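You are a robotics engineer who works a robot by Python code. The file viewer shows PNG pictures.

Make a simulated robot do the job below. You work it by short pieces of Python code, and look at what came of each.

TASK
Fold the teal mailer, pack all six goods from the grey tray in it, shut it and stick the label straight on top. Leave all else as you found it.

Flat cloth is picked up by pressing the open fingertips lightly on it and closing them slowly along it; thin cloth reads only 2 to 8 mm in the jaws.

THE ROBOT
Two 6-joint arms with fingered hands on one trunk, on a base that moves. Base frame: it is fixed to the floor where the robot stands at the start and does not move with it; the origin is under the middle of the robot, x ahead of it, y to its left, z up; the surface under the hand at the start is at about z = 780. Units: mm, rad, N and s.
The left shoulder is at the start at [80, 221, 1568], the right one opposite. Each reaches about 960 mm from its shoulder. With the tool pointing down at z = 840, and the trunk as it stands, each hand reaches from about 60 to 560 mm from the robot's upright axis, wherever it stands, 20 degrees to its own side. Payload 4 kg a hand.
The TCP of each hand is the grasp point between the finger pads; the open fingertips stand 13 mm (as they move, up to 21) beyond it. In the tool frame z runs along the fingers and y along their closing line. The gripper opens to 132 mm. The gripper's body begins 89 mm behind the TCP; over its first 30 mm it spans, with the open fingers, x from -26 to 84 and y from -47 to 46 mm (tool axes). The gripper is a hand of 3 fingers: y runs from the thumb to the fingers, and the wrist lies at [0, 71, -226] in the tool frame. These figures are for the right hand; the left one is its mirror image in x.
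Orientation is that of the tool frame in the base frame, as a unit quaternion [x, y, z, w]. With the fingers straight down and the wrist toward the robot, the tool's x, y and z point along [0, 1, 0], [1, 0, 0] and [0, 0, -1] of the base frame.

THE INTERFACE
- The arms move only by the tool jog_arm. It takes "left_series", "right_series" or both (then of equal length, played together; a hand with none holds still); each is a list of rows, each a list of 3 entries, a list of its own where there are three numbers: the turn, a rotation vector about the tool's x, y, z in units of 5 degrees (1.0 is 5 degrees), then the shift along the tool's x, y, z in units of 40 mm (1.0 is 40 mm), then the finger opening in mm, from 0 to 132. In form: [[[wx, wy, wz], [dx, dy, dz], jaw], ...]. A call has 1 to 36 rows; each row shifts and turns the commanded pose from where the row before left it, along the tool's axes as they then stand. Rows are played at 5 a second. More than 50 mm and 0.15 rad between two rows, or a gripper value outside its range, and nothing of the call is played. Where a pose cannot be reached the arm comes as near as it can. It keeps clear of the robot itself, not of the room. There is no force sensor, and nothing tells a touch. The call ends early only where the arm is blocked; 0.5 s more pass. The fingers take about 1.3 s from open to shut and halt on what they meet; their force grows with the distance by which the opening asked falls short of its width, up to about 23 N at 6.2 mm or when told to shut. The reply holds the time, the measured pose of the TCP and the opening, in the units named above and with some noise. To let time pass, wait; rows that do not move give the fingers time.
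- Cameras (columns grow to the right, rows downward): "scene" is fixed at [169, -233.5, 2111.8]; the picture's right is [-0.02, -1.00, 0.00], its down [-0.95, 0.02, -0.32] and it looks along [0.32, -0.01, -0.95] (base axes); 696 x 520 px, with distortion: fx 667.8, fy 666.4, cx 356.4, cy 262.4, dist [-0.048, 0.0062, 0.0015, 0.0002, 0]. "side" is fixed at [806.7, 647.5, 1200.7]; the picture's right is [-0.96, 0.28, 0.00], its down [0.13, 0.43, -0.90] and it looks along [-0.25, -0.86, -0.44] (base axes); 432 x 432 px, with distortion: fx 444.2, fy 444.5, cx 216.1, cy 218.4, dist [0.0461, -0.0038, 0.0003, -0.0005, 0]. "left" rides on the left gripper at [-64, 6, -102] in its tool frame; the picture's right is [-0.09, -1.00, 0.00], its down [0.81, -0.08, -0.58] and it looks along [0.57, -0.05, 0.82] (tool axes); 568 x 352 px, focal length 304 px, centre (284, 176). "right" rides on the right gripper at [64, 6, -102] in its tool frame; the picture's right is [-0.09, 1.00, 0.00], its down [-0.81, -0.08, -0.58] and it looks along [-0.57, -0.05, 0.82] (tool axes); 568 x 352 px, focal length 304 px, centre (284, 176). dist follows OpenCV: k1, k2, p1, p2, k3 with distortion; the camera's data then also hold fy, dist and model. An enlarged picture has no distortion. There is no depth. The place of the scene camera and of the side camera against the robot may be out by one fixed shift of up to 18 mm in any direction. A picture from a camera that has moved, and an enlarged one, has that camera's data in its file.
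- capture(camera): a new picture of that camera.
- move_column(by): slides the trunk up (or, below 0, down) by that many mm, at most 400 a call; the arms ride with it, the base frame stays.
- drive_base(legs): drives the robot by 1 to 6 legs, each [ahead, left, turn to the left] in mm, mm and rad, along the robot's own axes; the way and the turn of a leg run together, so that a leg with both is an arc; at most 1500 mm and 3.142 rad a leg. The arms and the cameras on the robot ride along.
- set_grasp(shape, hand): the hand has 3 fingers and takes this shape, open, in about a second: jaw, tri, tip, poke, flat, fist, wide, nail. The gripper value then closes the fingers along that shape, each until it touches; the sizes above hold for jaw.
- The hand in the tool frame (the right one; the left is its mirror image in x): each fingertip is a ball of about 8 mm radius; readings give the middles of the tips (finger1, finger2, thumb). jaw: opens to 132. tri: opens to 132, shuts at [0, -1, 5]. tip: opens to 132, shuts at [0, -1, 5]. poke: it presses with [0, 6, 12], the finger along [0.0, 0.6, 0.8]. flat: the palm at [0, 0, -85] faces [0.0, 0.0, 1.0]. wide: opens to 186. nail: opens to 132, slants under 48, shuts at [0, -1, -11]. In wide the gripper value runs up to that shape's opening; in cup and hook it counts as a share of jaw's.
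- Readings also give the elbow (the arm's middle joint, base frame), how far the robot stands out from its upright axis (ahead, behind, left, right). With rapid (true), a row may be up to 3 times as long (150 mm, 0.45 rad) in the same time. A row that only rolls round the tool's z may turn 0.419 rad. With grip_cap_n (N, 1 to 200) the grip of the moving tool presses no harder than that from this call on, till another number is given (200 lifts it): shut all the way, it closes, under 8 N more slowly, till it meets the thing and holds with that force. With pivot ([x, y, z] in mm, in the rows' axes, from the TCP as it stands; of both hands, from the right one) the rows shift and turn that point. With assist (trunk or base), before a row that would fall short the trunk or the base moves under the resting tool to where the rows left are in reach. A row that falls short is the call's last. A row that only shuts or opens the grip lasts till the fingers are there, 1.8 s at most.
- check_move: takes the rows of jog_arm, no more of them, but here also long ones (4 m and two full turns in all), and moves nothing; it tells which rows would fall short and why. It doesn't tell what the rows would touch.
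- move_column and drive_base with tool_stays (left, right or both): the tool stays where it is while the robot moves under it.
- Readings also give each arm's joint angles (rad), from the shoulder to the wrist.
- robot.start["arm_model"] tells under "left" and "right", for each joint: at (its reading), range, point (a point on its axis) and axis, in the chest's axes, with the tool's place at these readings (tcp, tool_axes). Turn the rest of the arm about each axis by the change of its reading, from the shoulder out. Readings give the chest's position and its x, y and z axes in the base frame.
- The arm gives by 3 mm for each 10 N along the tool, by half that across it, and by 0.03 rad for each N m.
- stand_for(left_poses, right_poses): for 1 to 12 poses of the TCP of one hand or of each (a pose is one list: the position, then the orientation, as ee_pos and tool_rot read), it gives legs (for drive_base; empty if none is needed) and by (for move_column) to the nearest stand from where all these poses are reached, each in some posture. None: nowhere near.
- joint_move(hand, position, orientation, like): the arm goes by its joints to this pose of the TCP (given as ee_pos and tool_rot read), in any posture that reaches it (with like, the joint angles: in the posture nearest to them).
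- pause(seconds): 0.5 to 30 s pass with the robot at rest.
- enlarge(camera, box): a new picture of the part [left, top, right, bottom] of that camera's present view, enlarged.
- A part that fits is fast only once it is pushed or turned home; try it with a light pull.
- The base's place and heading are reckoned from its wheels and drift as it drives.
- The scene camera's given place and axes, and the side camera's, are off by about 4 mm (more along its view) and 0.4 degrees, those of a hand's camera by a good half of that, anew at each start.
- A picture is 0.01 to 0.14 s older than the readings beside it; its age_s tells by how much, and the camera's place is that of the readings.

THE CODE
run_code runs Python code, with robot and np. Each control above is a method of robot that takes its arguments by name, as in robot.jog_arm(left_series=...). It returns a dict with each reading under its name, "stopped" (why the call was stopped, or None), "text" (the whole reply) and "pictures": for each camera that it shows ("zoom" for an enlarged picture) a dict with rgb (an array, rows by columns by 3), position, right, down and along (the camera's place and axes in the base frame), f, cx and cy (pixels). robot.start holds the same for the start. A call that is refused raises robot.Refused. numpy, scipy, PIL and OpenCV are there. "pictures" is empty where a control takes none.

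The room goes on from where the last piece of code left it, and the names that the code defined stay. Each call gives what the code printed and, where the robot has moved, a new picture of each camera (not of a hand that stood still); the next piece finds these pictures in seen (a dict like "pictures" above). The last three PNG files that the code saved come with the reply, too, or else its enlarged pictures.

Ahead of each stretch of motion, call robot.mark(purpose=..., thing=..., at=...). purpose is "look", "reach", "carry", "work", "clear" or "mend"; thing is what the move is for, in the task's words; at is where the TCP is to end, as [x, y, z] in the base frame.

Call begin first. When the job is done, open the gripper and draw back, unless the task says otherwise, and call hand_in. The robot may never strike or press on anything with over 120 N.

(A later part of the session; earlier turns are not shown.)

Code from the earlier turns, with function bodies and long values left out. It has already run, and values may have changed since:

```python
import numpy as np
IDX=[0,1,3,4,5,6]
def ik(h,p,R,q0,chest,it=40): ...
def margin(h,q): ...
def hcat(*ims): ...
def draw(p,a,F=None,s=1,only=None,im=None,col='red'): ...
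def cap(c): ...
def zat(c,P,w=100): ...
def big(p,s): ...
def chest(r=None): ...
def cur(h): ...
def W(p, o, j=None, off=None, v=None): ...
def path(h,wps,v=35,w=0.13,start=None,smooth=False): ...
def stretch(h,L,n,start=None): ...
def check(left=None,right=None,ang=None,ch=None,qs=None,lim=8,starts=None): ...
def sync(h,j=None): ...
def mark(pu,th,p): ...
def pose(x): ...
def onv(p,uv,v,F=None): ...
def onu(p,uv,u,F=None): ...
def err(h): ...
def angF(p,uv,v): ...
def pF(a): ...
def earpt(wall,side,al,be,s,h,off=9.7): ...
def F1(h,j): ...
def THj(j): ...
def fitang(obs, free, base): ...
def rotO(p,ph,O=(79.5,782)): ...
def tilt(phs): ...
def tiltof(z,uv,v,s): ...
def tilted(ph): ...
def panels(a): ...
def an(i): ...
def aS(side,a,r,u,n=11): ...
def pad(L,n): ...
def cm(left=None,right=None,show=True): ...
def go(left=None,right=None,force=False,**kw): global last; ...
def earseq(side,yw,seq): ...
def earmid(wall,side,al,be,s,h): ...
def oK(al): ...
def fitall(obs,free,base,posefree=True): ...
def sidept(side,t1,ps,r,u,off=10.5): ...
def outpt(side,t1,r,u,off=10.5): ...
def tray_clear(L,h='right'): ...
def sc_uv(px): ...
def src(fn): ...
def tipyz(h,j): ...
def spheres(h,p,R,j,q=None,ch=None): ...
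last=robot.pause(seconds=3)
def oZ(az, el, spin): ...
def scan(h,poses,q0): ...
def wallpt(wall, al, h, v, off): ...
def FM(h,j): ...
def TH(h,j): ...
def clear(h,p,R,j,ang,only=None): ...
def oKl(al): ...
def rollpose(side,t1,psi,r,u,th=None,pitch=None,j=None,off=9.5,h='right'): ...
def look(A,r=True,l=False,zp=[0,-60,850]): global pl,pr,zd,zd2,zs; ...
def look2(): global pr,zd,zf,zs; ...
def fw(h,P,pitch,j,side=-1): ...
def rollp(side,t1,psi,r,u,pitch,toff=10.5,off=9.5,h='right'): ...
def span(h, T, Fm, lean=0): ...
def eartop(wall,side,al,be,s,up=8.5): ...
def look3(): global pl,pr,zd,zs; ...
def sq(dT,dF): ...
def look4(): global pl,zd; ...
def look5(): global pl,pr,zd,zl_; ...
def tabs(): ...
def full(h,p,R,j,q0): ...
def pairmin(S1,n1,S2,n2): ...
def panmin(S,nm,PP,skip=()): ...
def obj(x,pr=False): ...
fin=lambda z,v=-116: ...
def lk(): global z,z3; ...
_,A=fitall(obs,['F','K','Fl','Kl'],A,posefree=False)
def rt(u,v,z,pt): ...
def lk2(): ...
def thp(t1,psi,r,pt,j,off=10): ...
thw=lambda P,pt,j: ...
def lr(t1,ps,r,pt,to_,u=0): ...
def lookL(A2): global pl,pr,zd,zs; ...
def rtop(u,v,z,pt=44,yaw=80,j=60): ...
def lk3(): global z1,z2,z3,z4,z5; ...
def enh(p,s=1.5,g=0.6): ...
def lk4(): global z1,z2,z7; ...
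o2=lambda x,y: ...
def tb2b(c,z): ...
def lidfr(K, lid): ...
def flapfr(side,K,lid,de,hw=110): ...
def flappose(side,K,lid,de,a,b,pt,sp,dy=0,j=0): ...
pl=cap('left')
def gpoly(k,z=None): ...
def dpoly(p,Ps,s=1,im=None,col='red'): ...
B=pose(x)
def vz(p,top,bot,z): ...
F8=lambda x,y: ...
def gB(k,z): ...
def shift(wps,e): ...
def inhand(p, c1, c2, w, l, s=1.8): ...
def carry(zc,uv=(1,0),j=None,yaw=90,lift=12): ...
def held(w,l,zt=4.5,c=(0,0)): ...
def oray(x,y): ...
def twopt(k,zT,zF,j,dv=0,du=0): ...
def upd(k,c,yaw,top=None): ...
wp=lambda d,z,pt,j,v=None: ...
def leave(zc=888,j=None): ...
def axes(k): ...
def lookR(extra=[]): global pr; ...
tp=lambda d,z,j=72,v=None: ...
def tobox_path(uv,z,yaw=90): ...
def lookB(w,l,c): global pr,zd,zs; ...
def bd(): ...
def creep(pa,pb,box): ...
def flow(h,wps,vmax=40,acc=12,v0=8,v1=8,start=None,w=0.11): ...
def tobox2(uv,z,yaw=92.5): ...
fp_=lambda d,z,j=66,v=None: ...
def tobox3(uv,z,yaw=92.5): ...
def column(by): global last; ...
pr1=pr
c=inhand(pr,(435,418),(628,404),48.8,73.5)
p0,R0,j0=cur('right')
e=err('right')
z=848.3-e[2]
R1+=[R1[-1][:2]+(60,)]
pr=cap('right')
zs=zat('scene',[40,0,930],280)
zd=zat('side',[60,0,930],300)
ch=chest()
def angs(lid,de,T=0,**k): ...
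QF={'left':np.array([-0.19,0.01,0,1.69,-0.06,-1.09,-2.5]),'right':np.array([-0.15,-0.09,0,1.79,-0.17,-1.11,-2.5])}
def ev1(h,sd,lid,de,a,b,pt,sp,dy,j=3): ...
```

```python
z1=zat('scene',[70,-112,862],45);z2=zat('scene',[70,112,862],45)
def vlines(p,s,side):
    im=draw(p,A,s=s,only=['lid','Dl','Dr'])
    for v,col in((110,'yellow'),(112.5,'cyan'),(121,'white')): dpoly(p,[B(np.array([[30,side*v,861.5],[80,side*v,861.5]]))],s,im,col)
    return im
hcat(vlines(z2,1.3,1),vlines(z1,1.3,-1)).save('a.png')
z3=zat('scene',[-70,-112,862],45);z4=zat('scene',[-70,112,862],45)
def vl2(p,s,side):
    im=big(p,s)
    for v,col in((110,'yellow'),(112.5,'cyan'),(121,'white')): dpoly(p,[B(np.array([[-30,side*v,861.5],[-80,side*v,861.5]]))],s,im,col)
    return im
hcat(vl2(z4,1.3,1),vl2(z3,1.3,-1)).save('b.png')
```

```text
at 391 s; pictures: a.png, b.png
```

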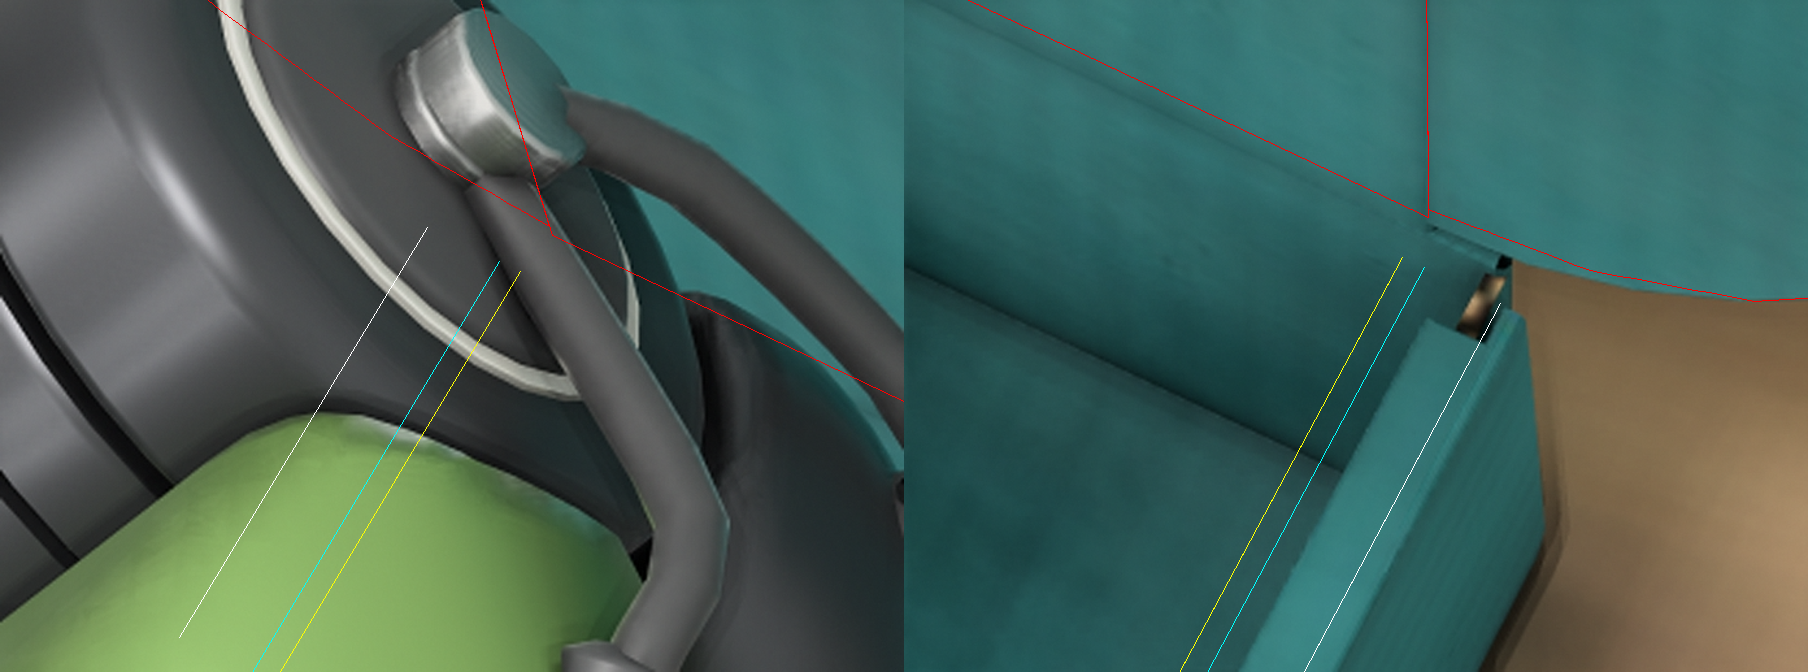

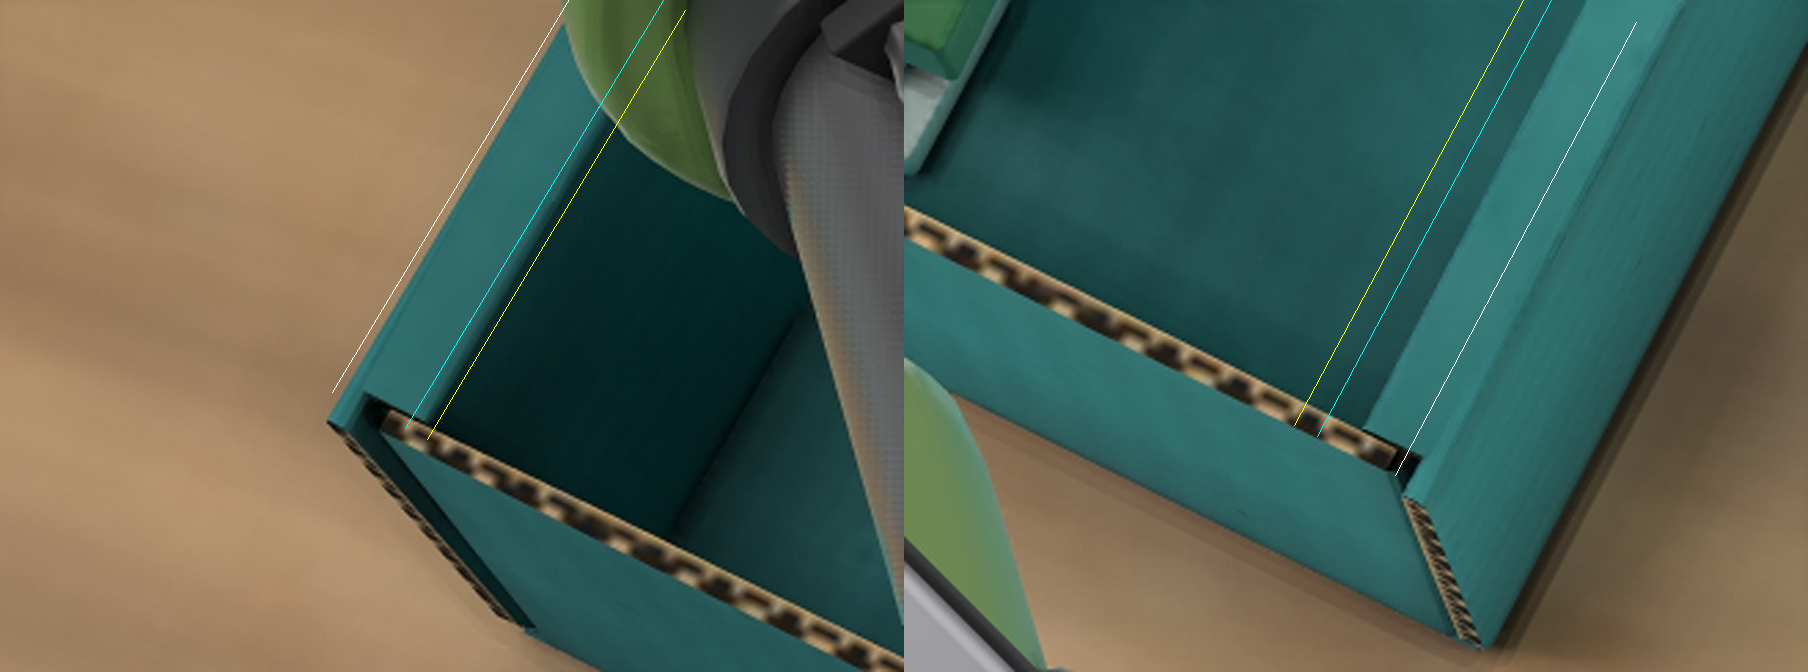

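```python
B=pose([0,-1.8,0]);ch=chest()
sync('right',60)
FP=lambda sd,lid,de,pt,sp,dy,j,a=48,b=105:flappose(sd,85.5,lid,de,a,b,pt,sp,dy,j)
p0,R0,j0=cur('right')
gR=FP(-1,0,7,8,8,10,44);gL=FP(1,0,7,8,8,10,44)
up=lambda g,d:(g[0]-d*g[1][:,2],g[1],g[2],None)
R1=flow('right',[(p0+[0,0,26],R0,60),W([-12,-70,925],(112,8,0),54),W([5,-150,1000],(140,10,-5),48),up(gR,62)[:3],up(gR,30)[:3],gR[:3]],vmax=36,v0=12,v1=10)
L1=flow('left',[W([30,235,1020],(-148,14,5),44),up(gL,62)[:3],up(gL,30)[:3],gL[:3]],vmax=36,v0=12,v1=10)
L1=stretch('left',L1,len(R1))
q=check(left=L1,right=R1,ang=angs(0,0),lim=14);cm(L1,R1)
```

```text
rows 17 margins {'left': (np.float64(0.24), 'j7', 12), 'right': (np.float64(0.12), 'j6', 1)} max dq {'left': np.float64(0.05), 'right': np.float64(0.17)}
   hands ((153.0), 'f2m', 'wrist', 0)
check_move: every row is in reach
at 391 s; pictures: scene, side
```

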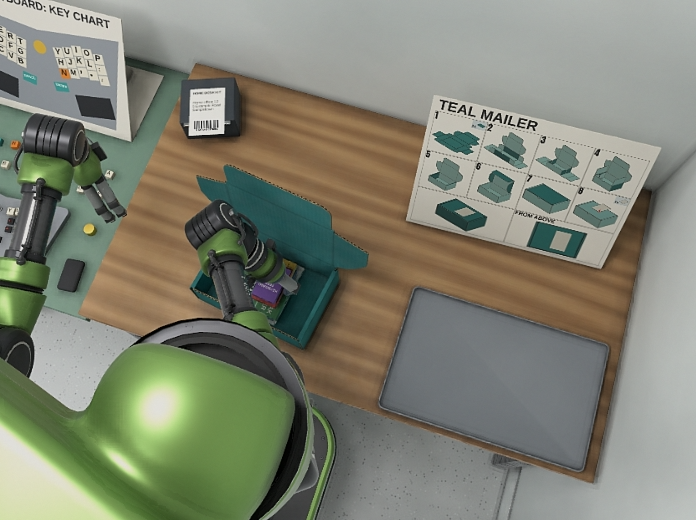

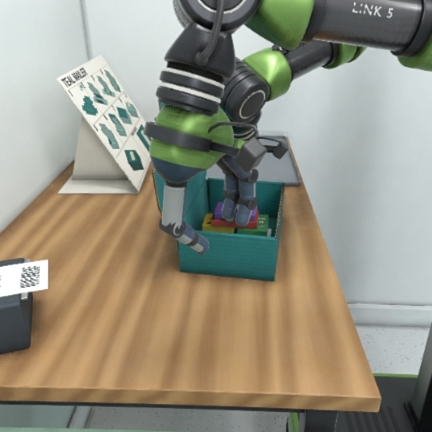

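```python
sync('left',40)
L1=flow('left',[W([30,235,1020],(-148,14,5),44),up(gL,62)[:3],up(gL,30)[:3],gL[:3]],vmax=36,v0=12,v1=10)
L1=stretch('left',L1,len(R1))
mark('reach','dust flaps of the lid',gR[0])
go(left=L1,right=R1)
def lookF(a2):
    global pl,pr,zs,zd
    pl=cap('left');pr=cap('right');zs=zat('scene',[30,0,930],290);zd=zat('side',[30,60,930],260)
    hcat(draw(zs,a2,s=1.4),draw(zd,a2,s=1.7)).save('a.png');hcat(draw(pl,a2,s=1.5),draw(pr,a2,s=1.5)).save('b.png')
lookF(angs(0,0))
```

```text
left p [ 90.9 157.1 969.1] err [ 2.1 -1.3  0.6] rot err [0.  0.2 0.2] w 42.7 tips [[58.5, 159.2, 969.6], [66.5, 136.3, 971.7], [118.7, 164.1, 958.2]]
right p [  87.4 -160.3  968.6] err [-1.3 -1.9  0.1] rot err [ 0.  -0.2  0.3] w 44.7 tips [[54.7, -163.0, 968.5], [62.0, -140.9, 971.5], [115.0, -167.2, 958.5]]
t 395.6 stopped None chest z 1569.1
at 396 s; pictures: scene, right, left, side, a.png, b.png
```

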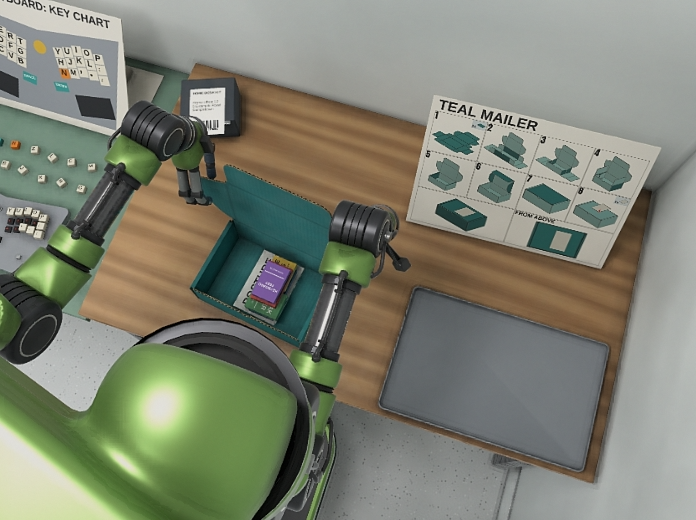

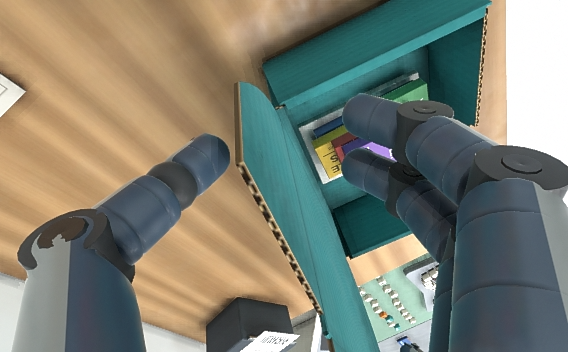

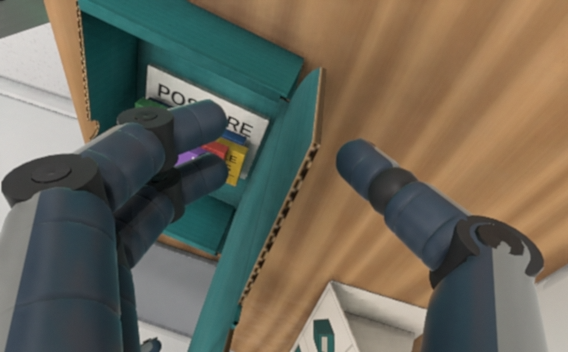

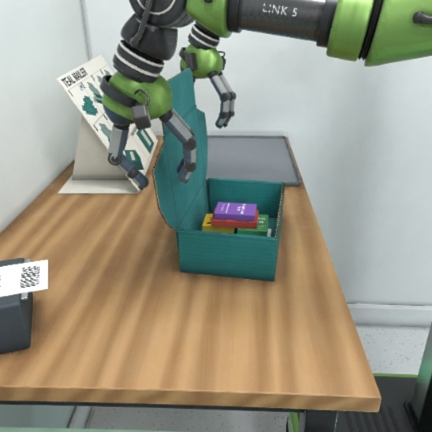

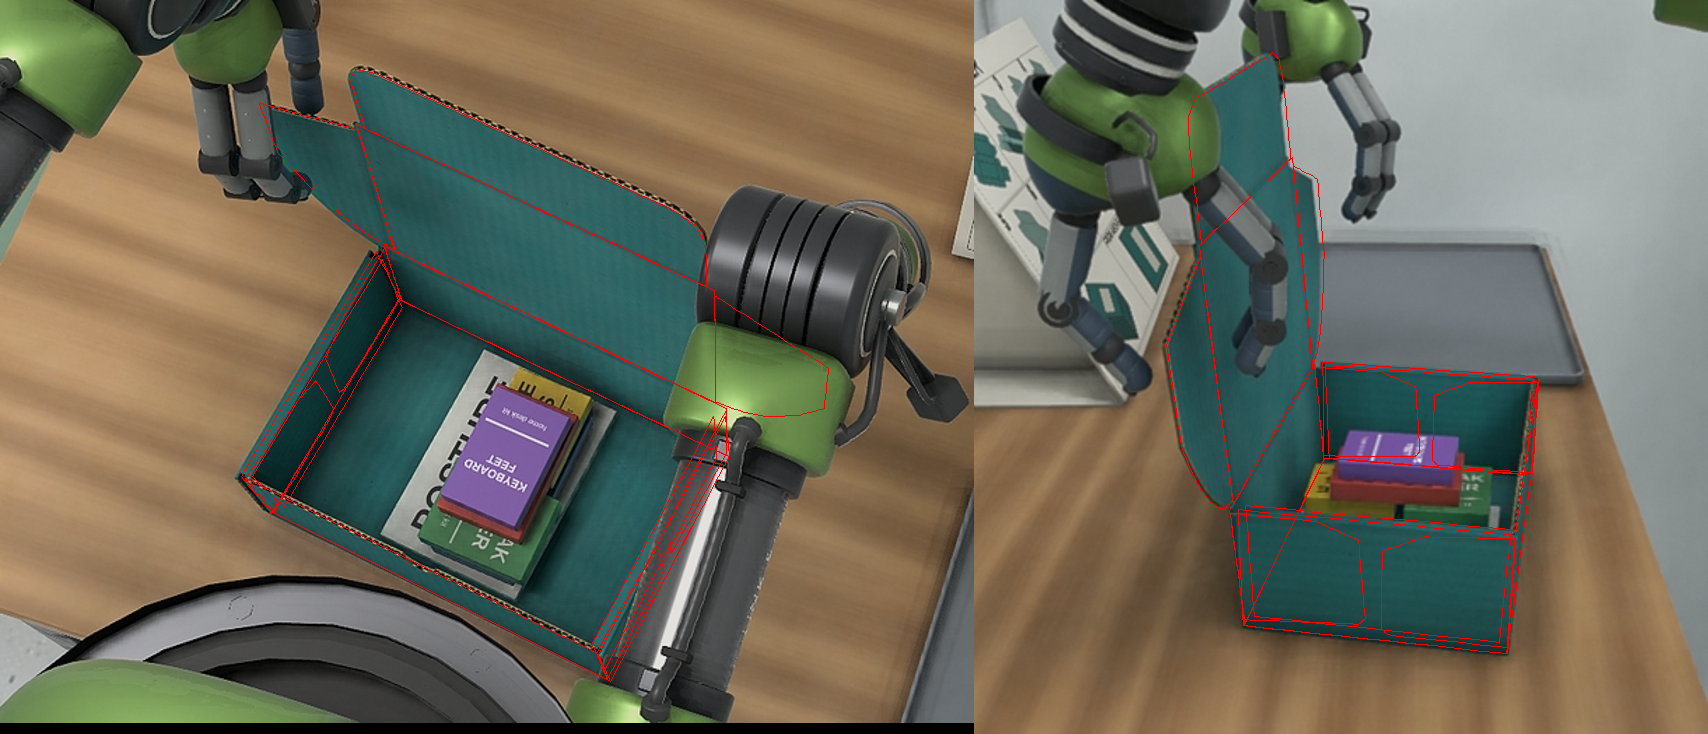

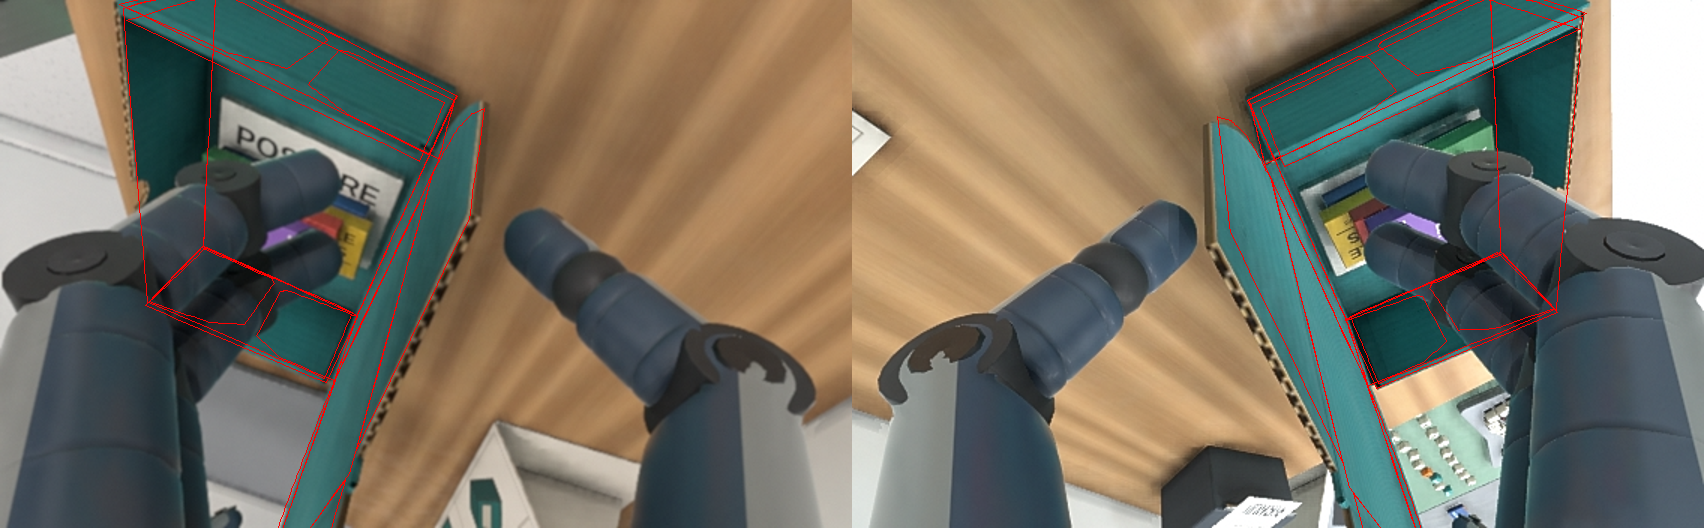

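```python
OL=np.array([0,0.5,0.]);OR=np.array([1.5,0.5,0.])
def both(seq,v=9,w=0.12):
    L=path('left',[(FP(1,*s,0)[0]+OL,)+FP(1,*s,0)[1:] for s in seq],v=v,w=w,start=cur('left')[:2]+(0,))
    R=path('right',[(FP(-1,*s,0)[0]+OR,)+FP(-1,*s,0)[1:] for s in seq],v=v,w=w,start=cur('right')[:2]+(0,))
    n=max(len(L),len(R));return stretch('left',L,n,cur('left')[:2]+(0,)),stretch('right',R,n,cur('right')[:2]+(0,))
L1,R1=both([(0,18,9,10,9),(0,30,10,12,7),(0,40,11,14,5),(0,50,12,15,4)])
L1=[cur('left')[:2]+(0,)]+L1;R1=[cur('right')[:2]+(0,)]+R1
mark('work','dust flaps of the lid',R1[-1][0])
go(left=L1,right=R1,grip_cap_n=18)
lookF(angs(0,50))
```

```text
left p [ 56.7 142.6 972.4] err [-0.5 -0.2  1.6] rot err [0.2 0.4 0.3] w 1.2 tips [[43.8, 143.3, 967.8], [61.1, 127.2, 972.8], [61.3, 147.3, 966.8]]
right p [  57.3 -144.3  969.3] err [-1.4 -2.5 -1.5] rot err [-0.5 -0.1 -0. ] w 5.2 tips [[46.0, -149.2, 965.8], [64.2, -132.3, 967.9], [64.0, -153.1, 964.2]]
t 400.0 stopped None chest z 1567.2
at 400 s; pictures: scene, right, left, side, a.png, b.png
```

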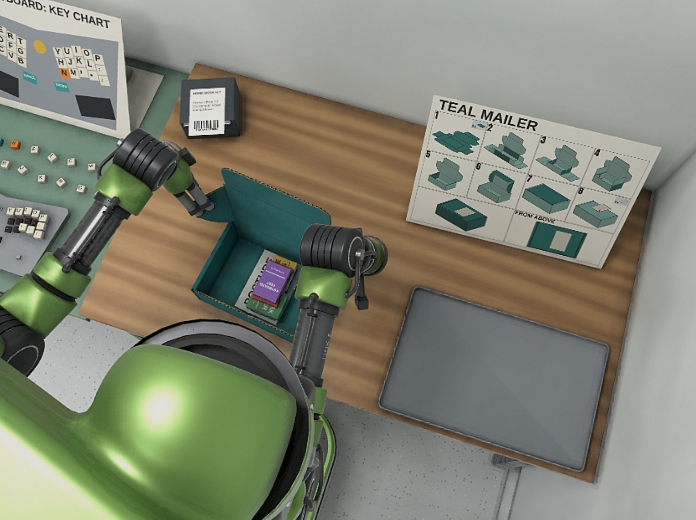

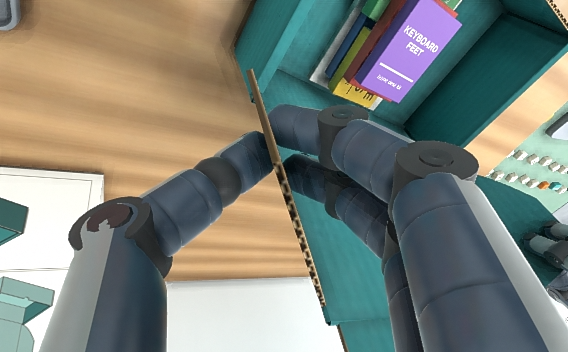

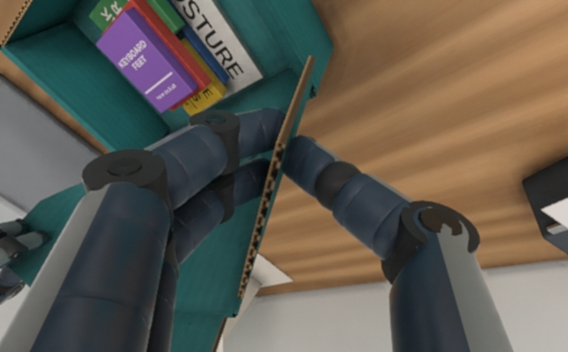

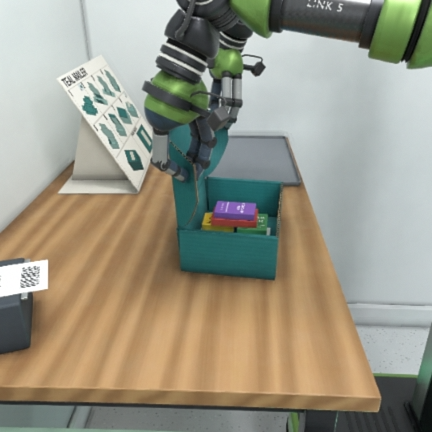

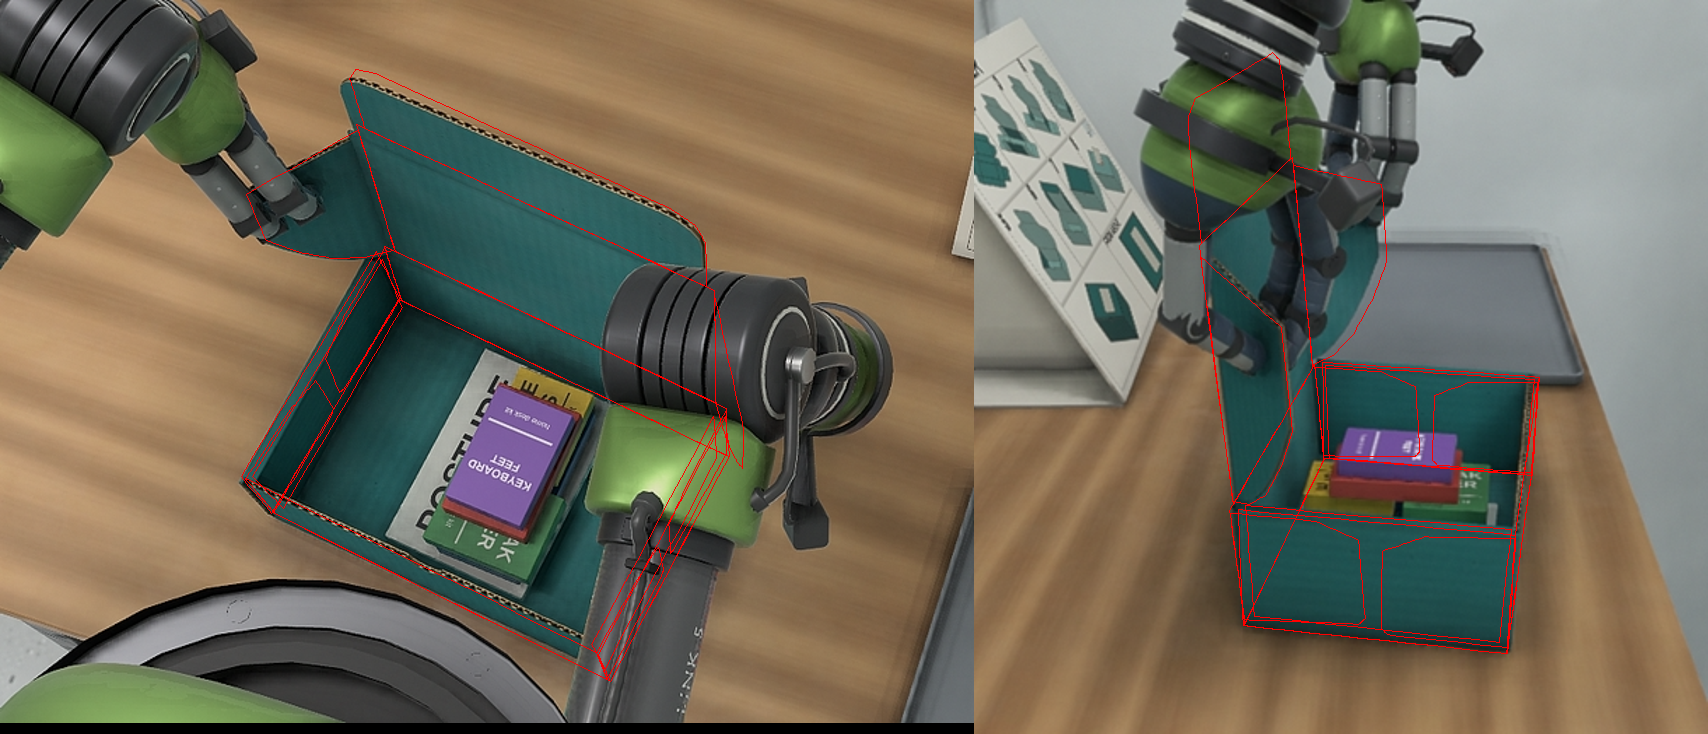

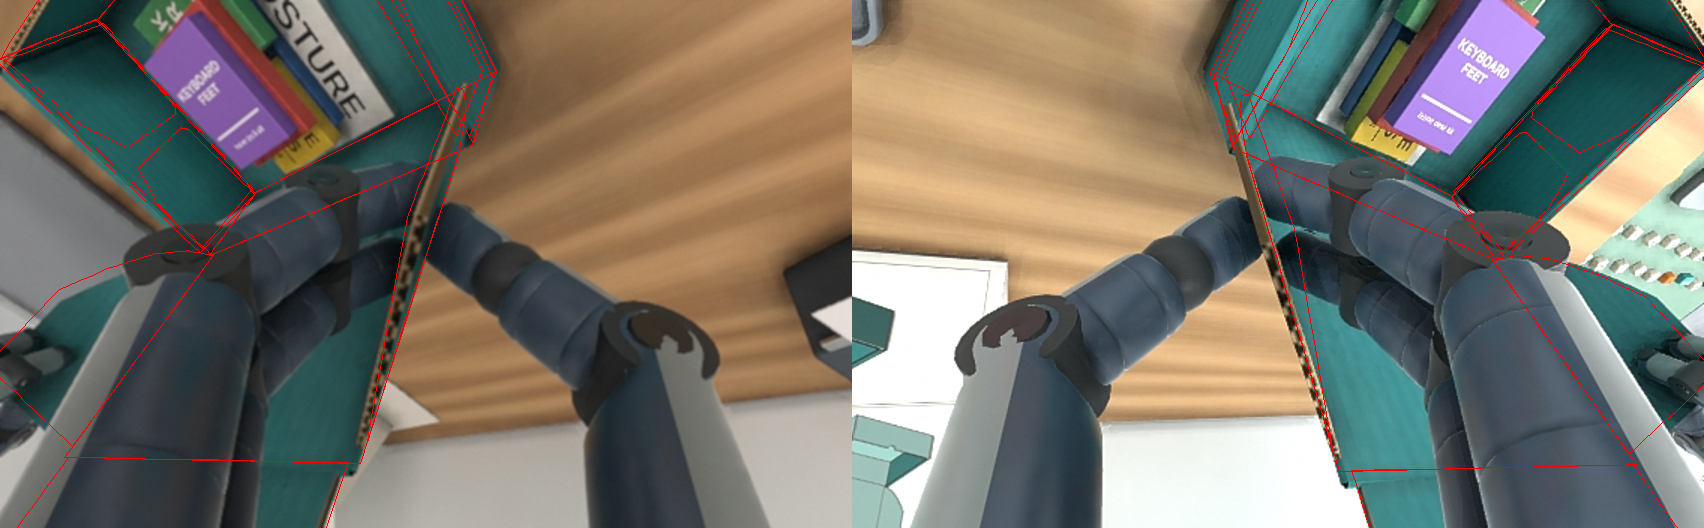

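```python
OR=np.array([1.5,2,-0.5]);OL=np.array([0,0,-1.])
L1,R1=both([(0,62,13,17,3),(0,74,14,20,2),(0,86,15,22,1),(2,97,16,22,0),(9,98,16,19,0)])
q=check(left=L1,right=R1,lim=10)
mark('work','dust flaps of the lid',R1[-1][0])
go(left=L1,right=R1)
lookF(angs(9,98))
```

```text
rows 10 margins {'left': (np.float64(0.42), 'j6', 7), 'right': (np.float64(0.34), 'j6', 7)} max dq {'left': np.float64(0.12), 'right': np.float64(0.13)}
   hands ((61.5), 'wrist', 'wrist', 9)
left p [ 28.  102.7 965. ] err [-0.1 -1.6  2.1] rot err [-0.2  0.4  0.2] w 1.3 tips [[19.3, 94.4, 958.4], [41.3, 94.5, 968.3], [29.4, 109.2, 959.5]]
right p [  29.5 -104.6  963.9] err [-0.1 -2.2  0.5] rot err [-0.1 -0.2  0.1] w 4.5 tips [[20.1, -99.7, 957.1], [42.7, -102.2, 966.3], [30.2, -114.8, 958.5]]
t 402.6 stopped None chest z 1568.2
at 403 s; pictures: scene, right, left, side, a.png, b.png
```

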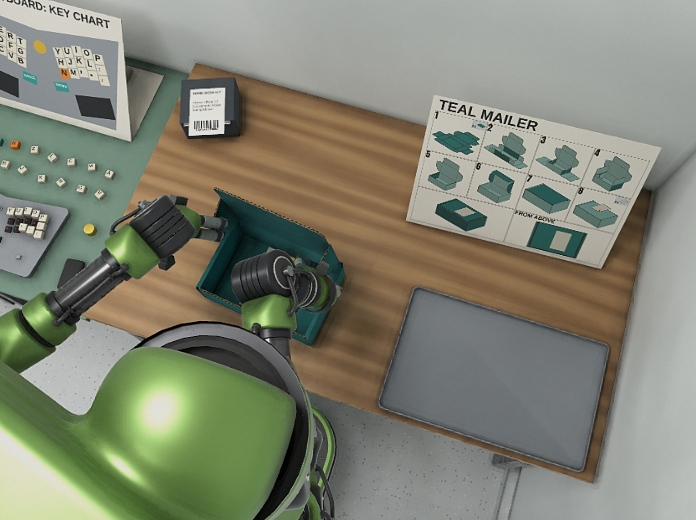

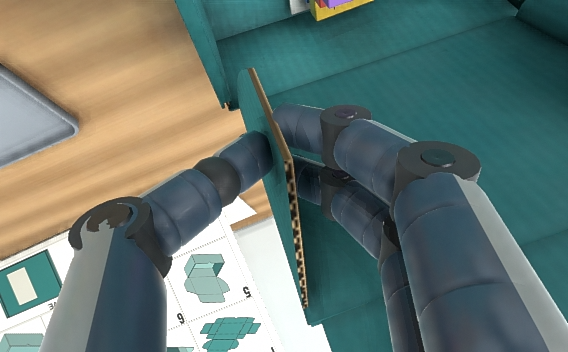

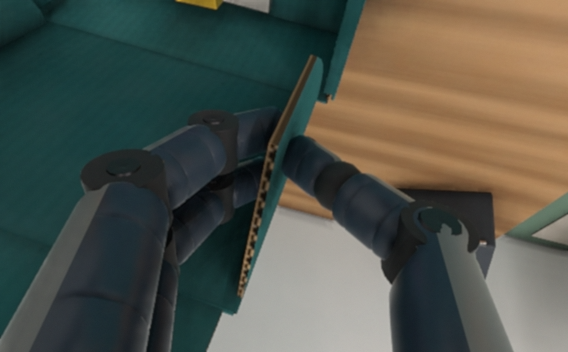

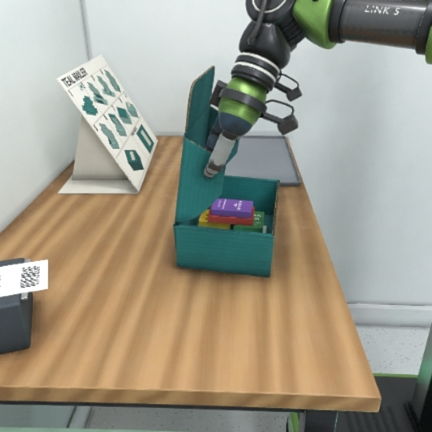

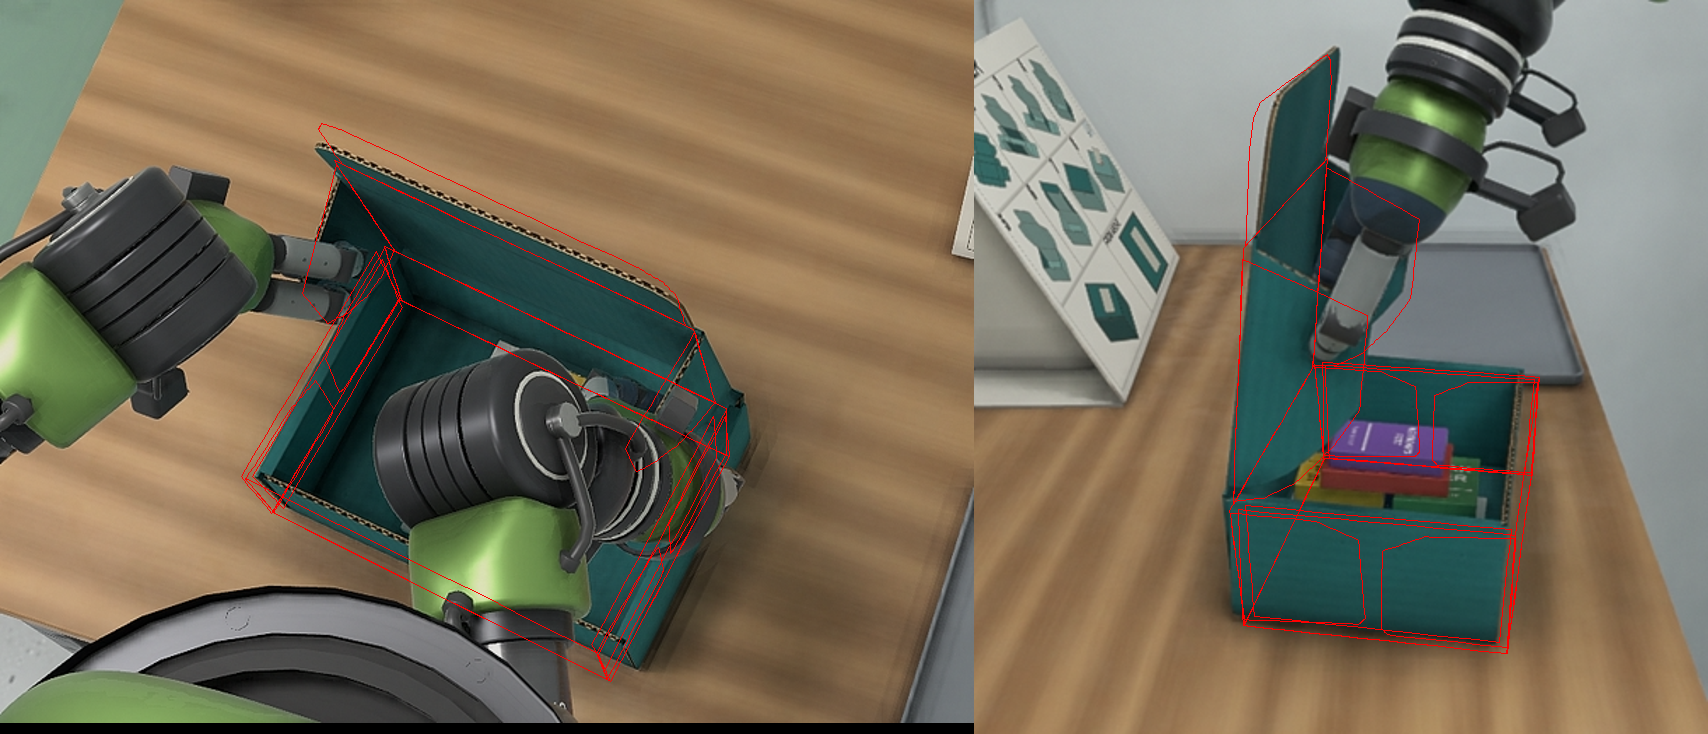

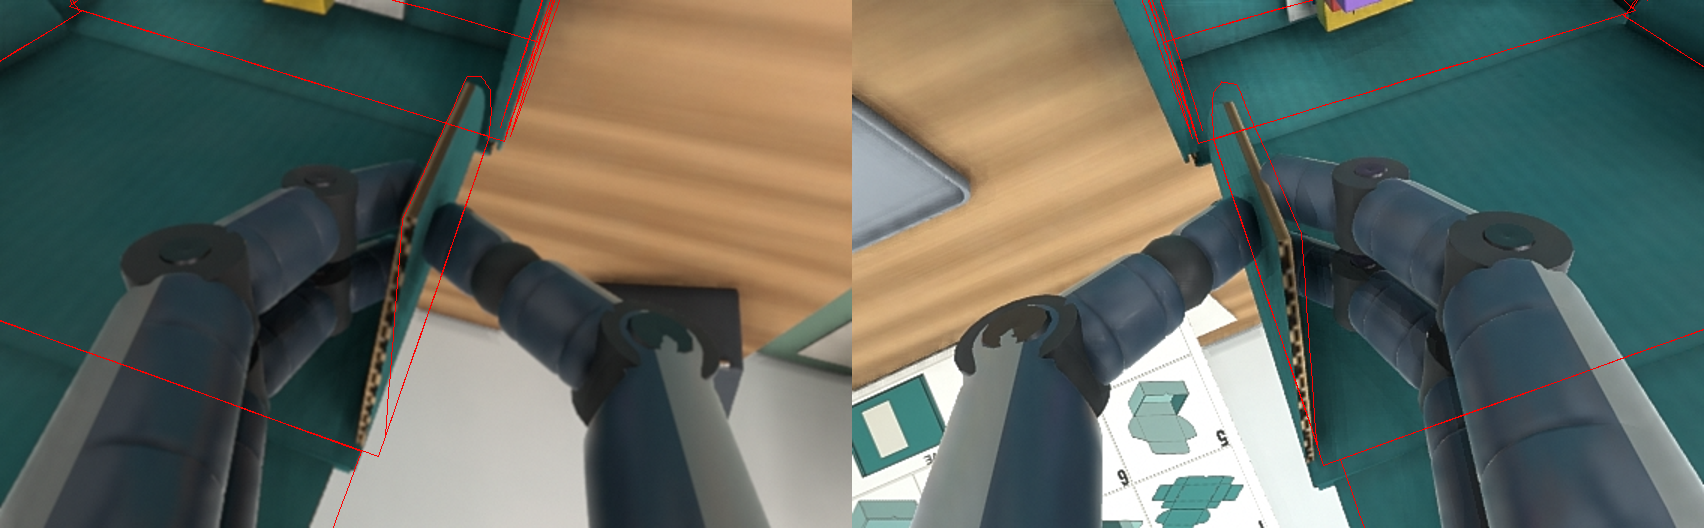

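```python
import inspect
lookF(angs(14,98))
ps=cap('scene');pd_=cap('side')
hcat(big(ps,1.4),big(pd_,1.7)).save('c.png')
print(cur('left'),cur('right'))
```

```text
(array([ 28.11197468, 104.3519902 , 962.86092379]), array([[ 0.90788672,  0.02432987,  0.41850898],
       [ 0.13159075, -0.96439598, -0.22939979],
       [ 0.39802711,  0.26334093, -0.87876389]]), np.float64(0.0)) (array([  29.61197468, -102.3519902 ,  963.36092379]), array([[-0.90788672,  0.02432987,  0.41850898],
       [ 0.13159075,  0.96439598,  0.22939979],
       [-0.39802711,  0.26334093, -0.87876389]]), np.float64(0.0))
at 403 s; pictures: a.png, b.png, c.png
```

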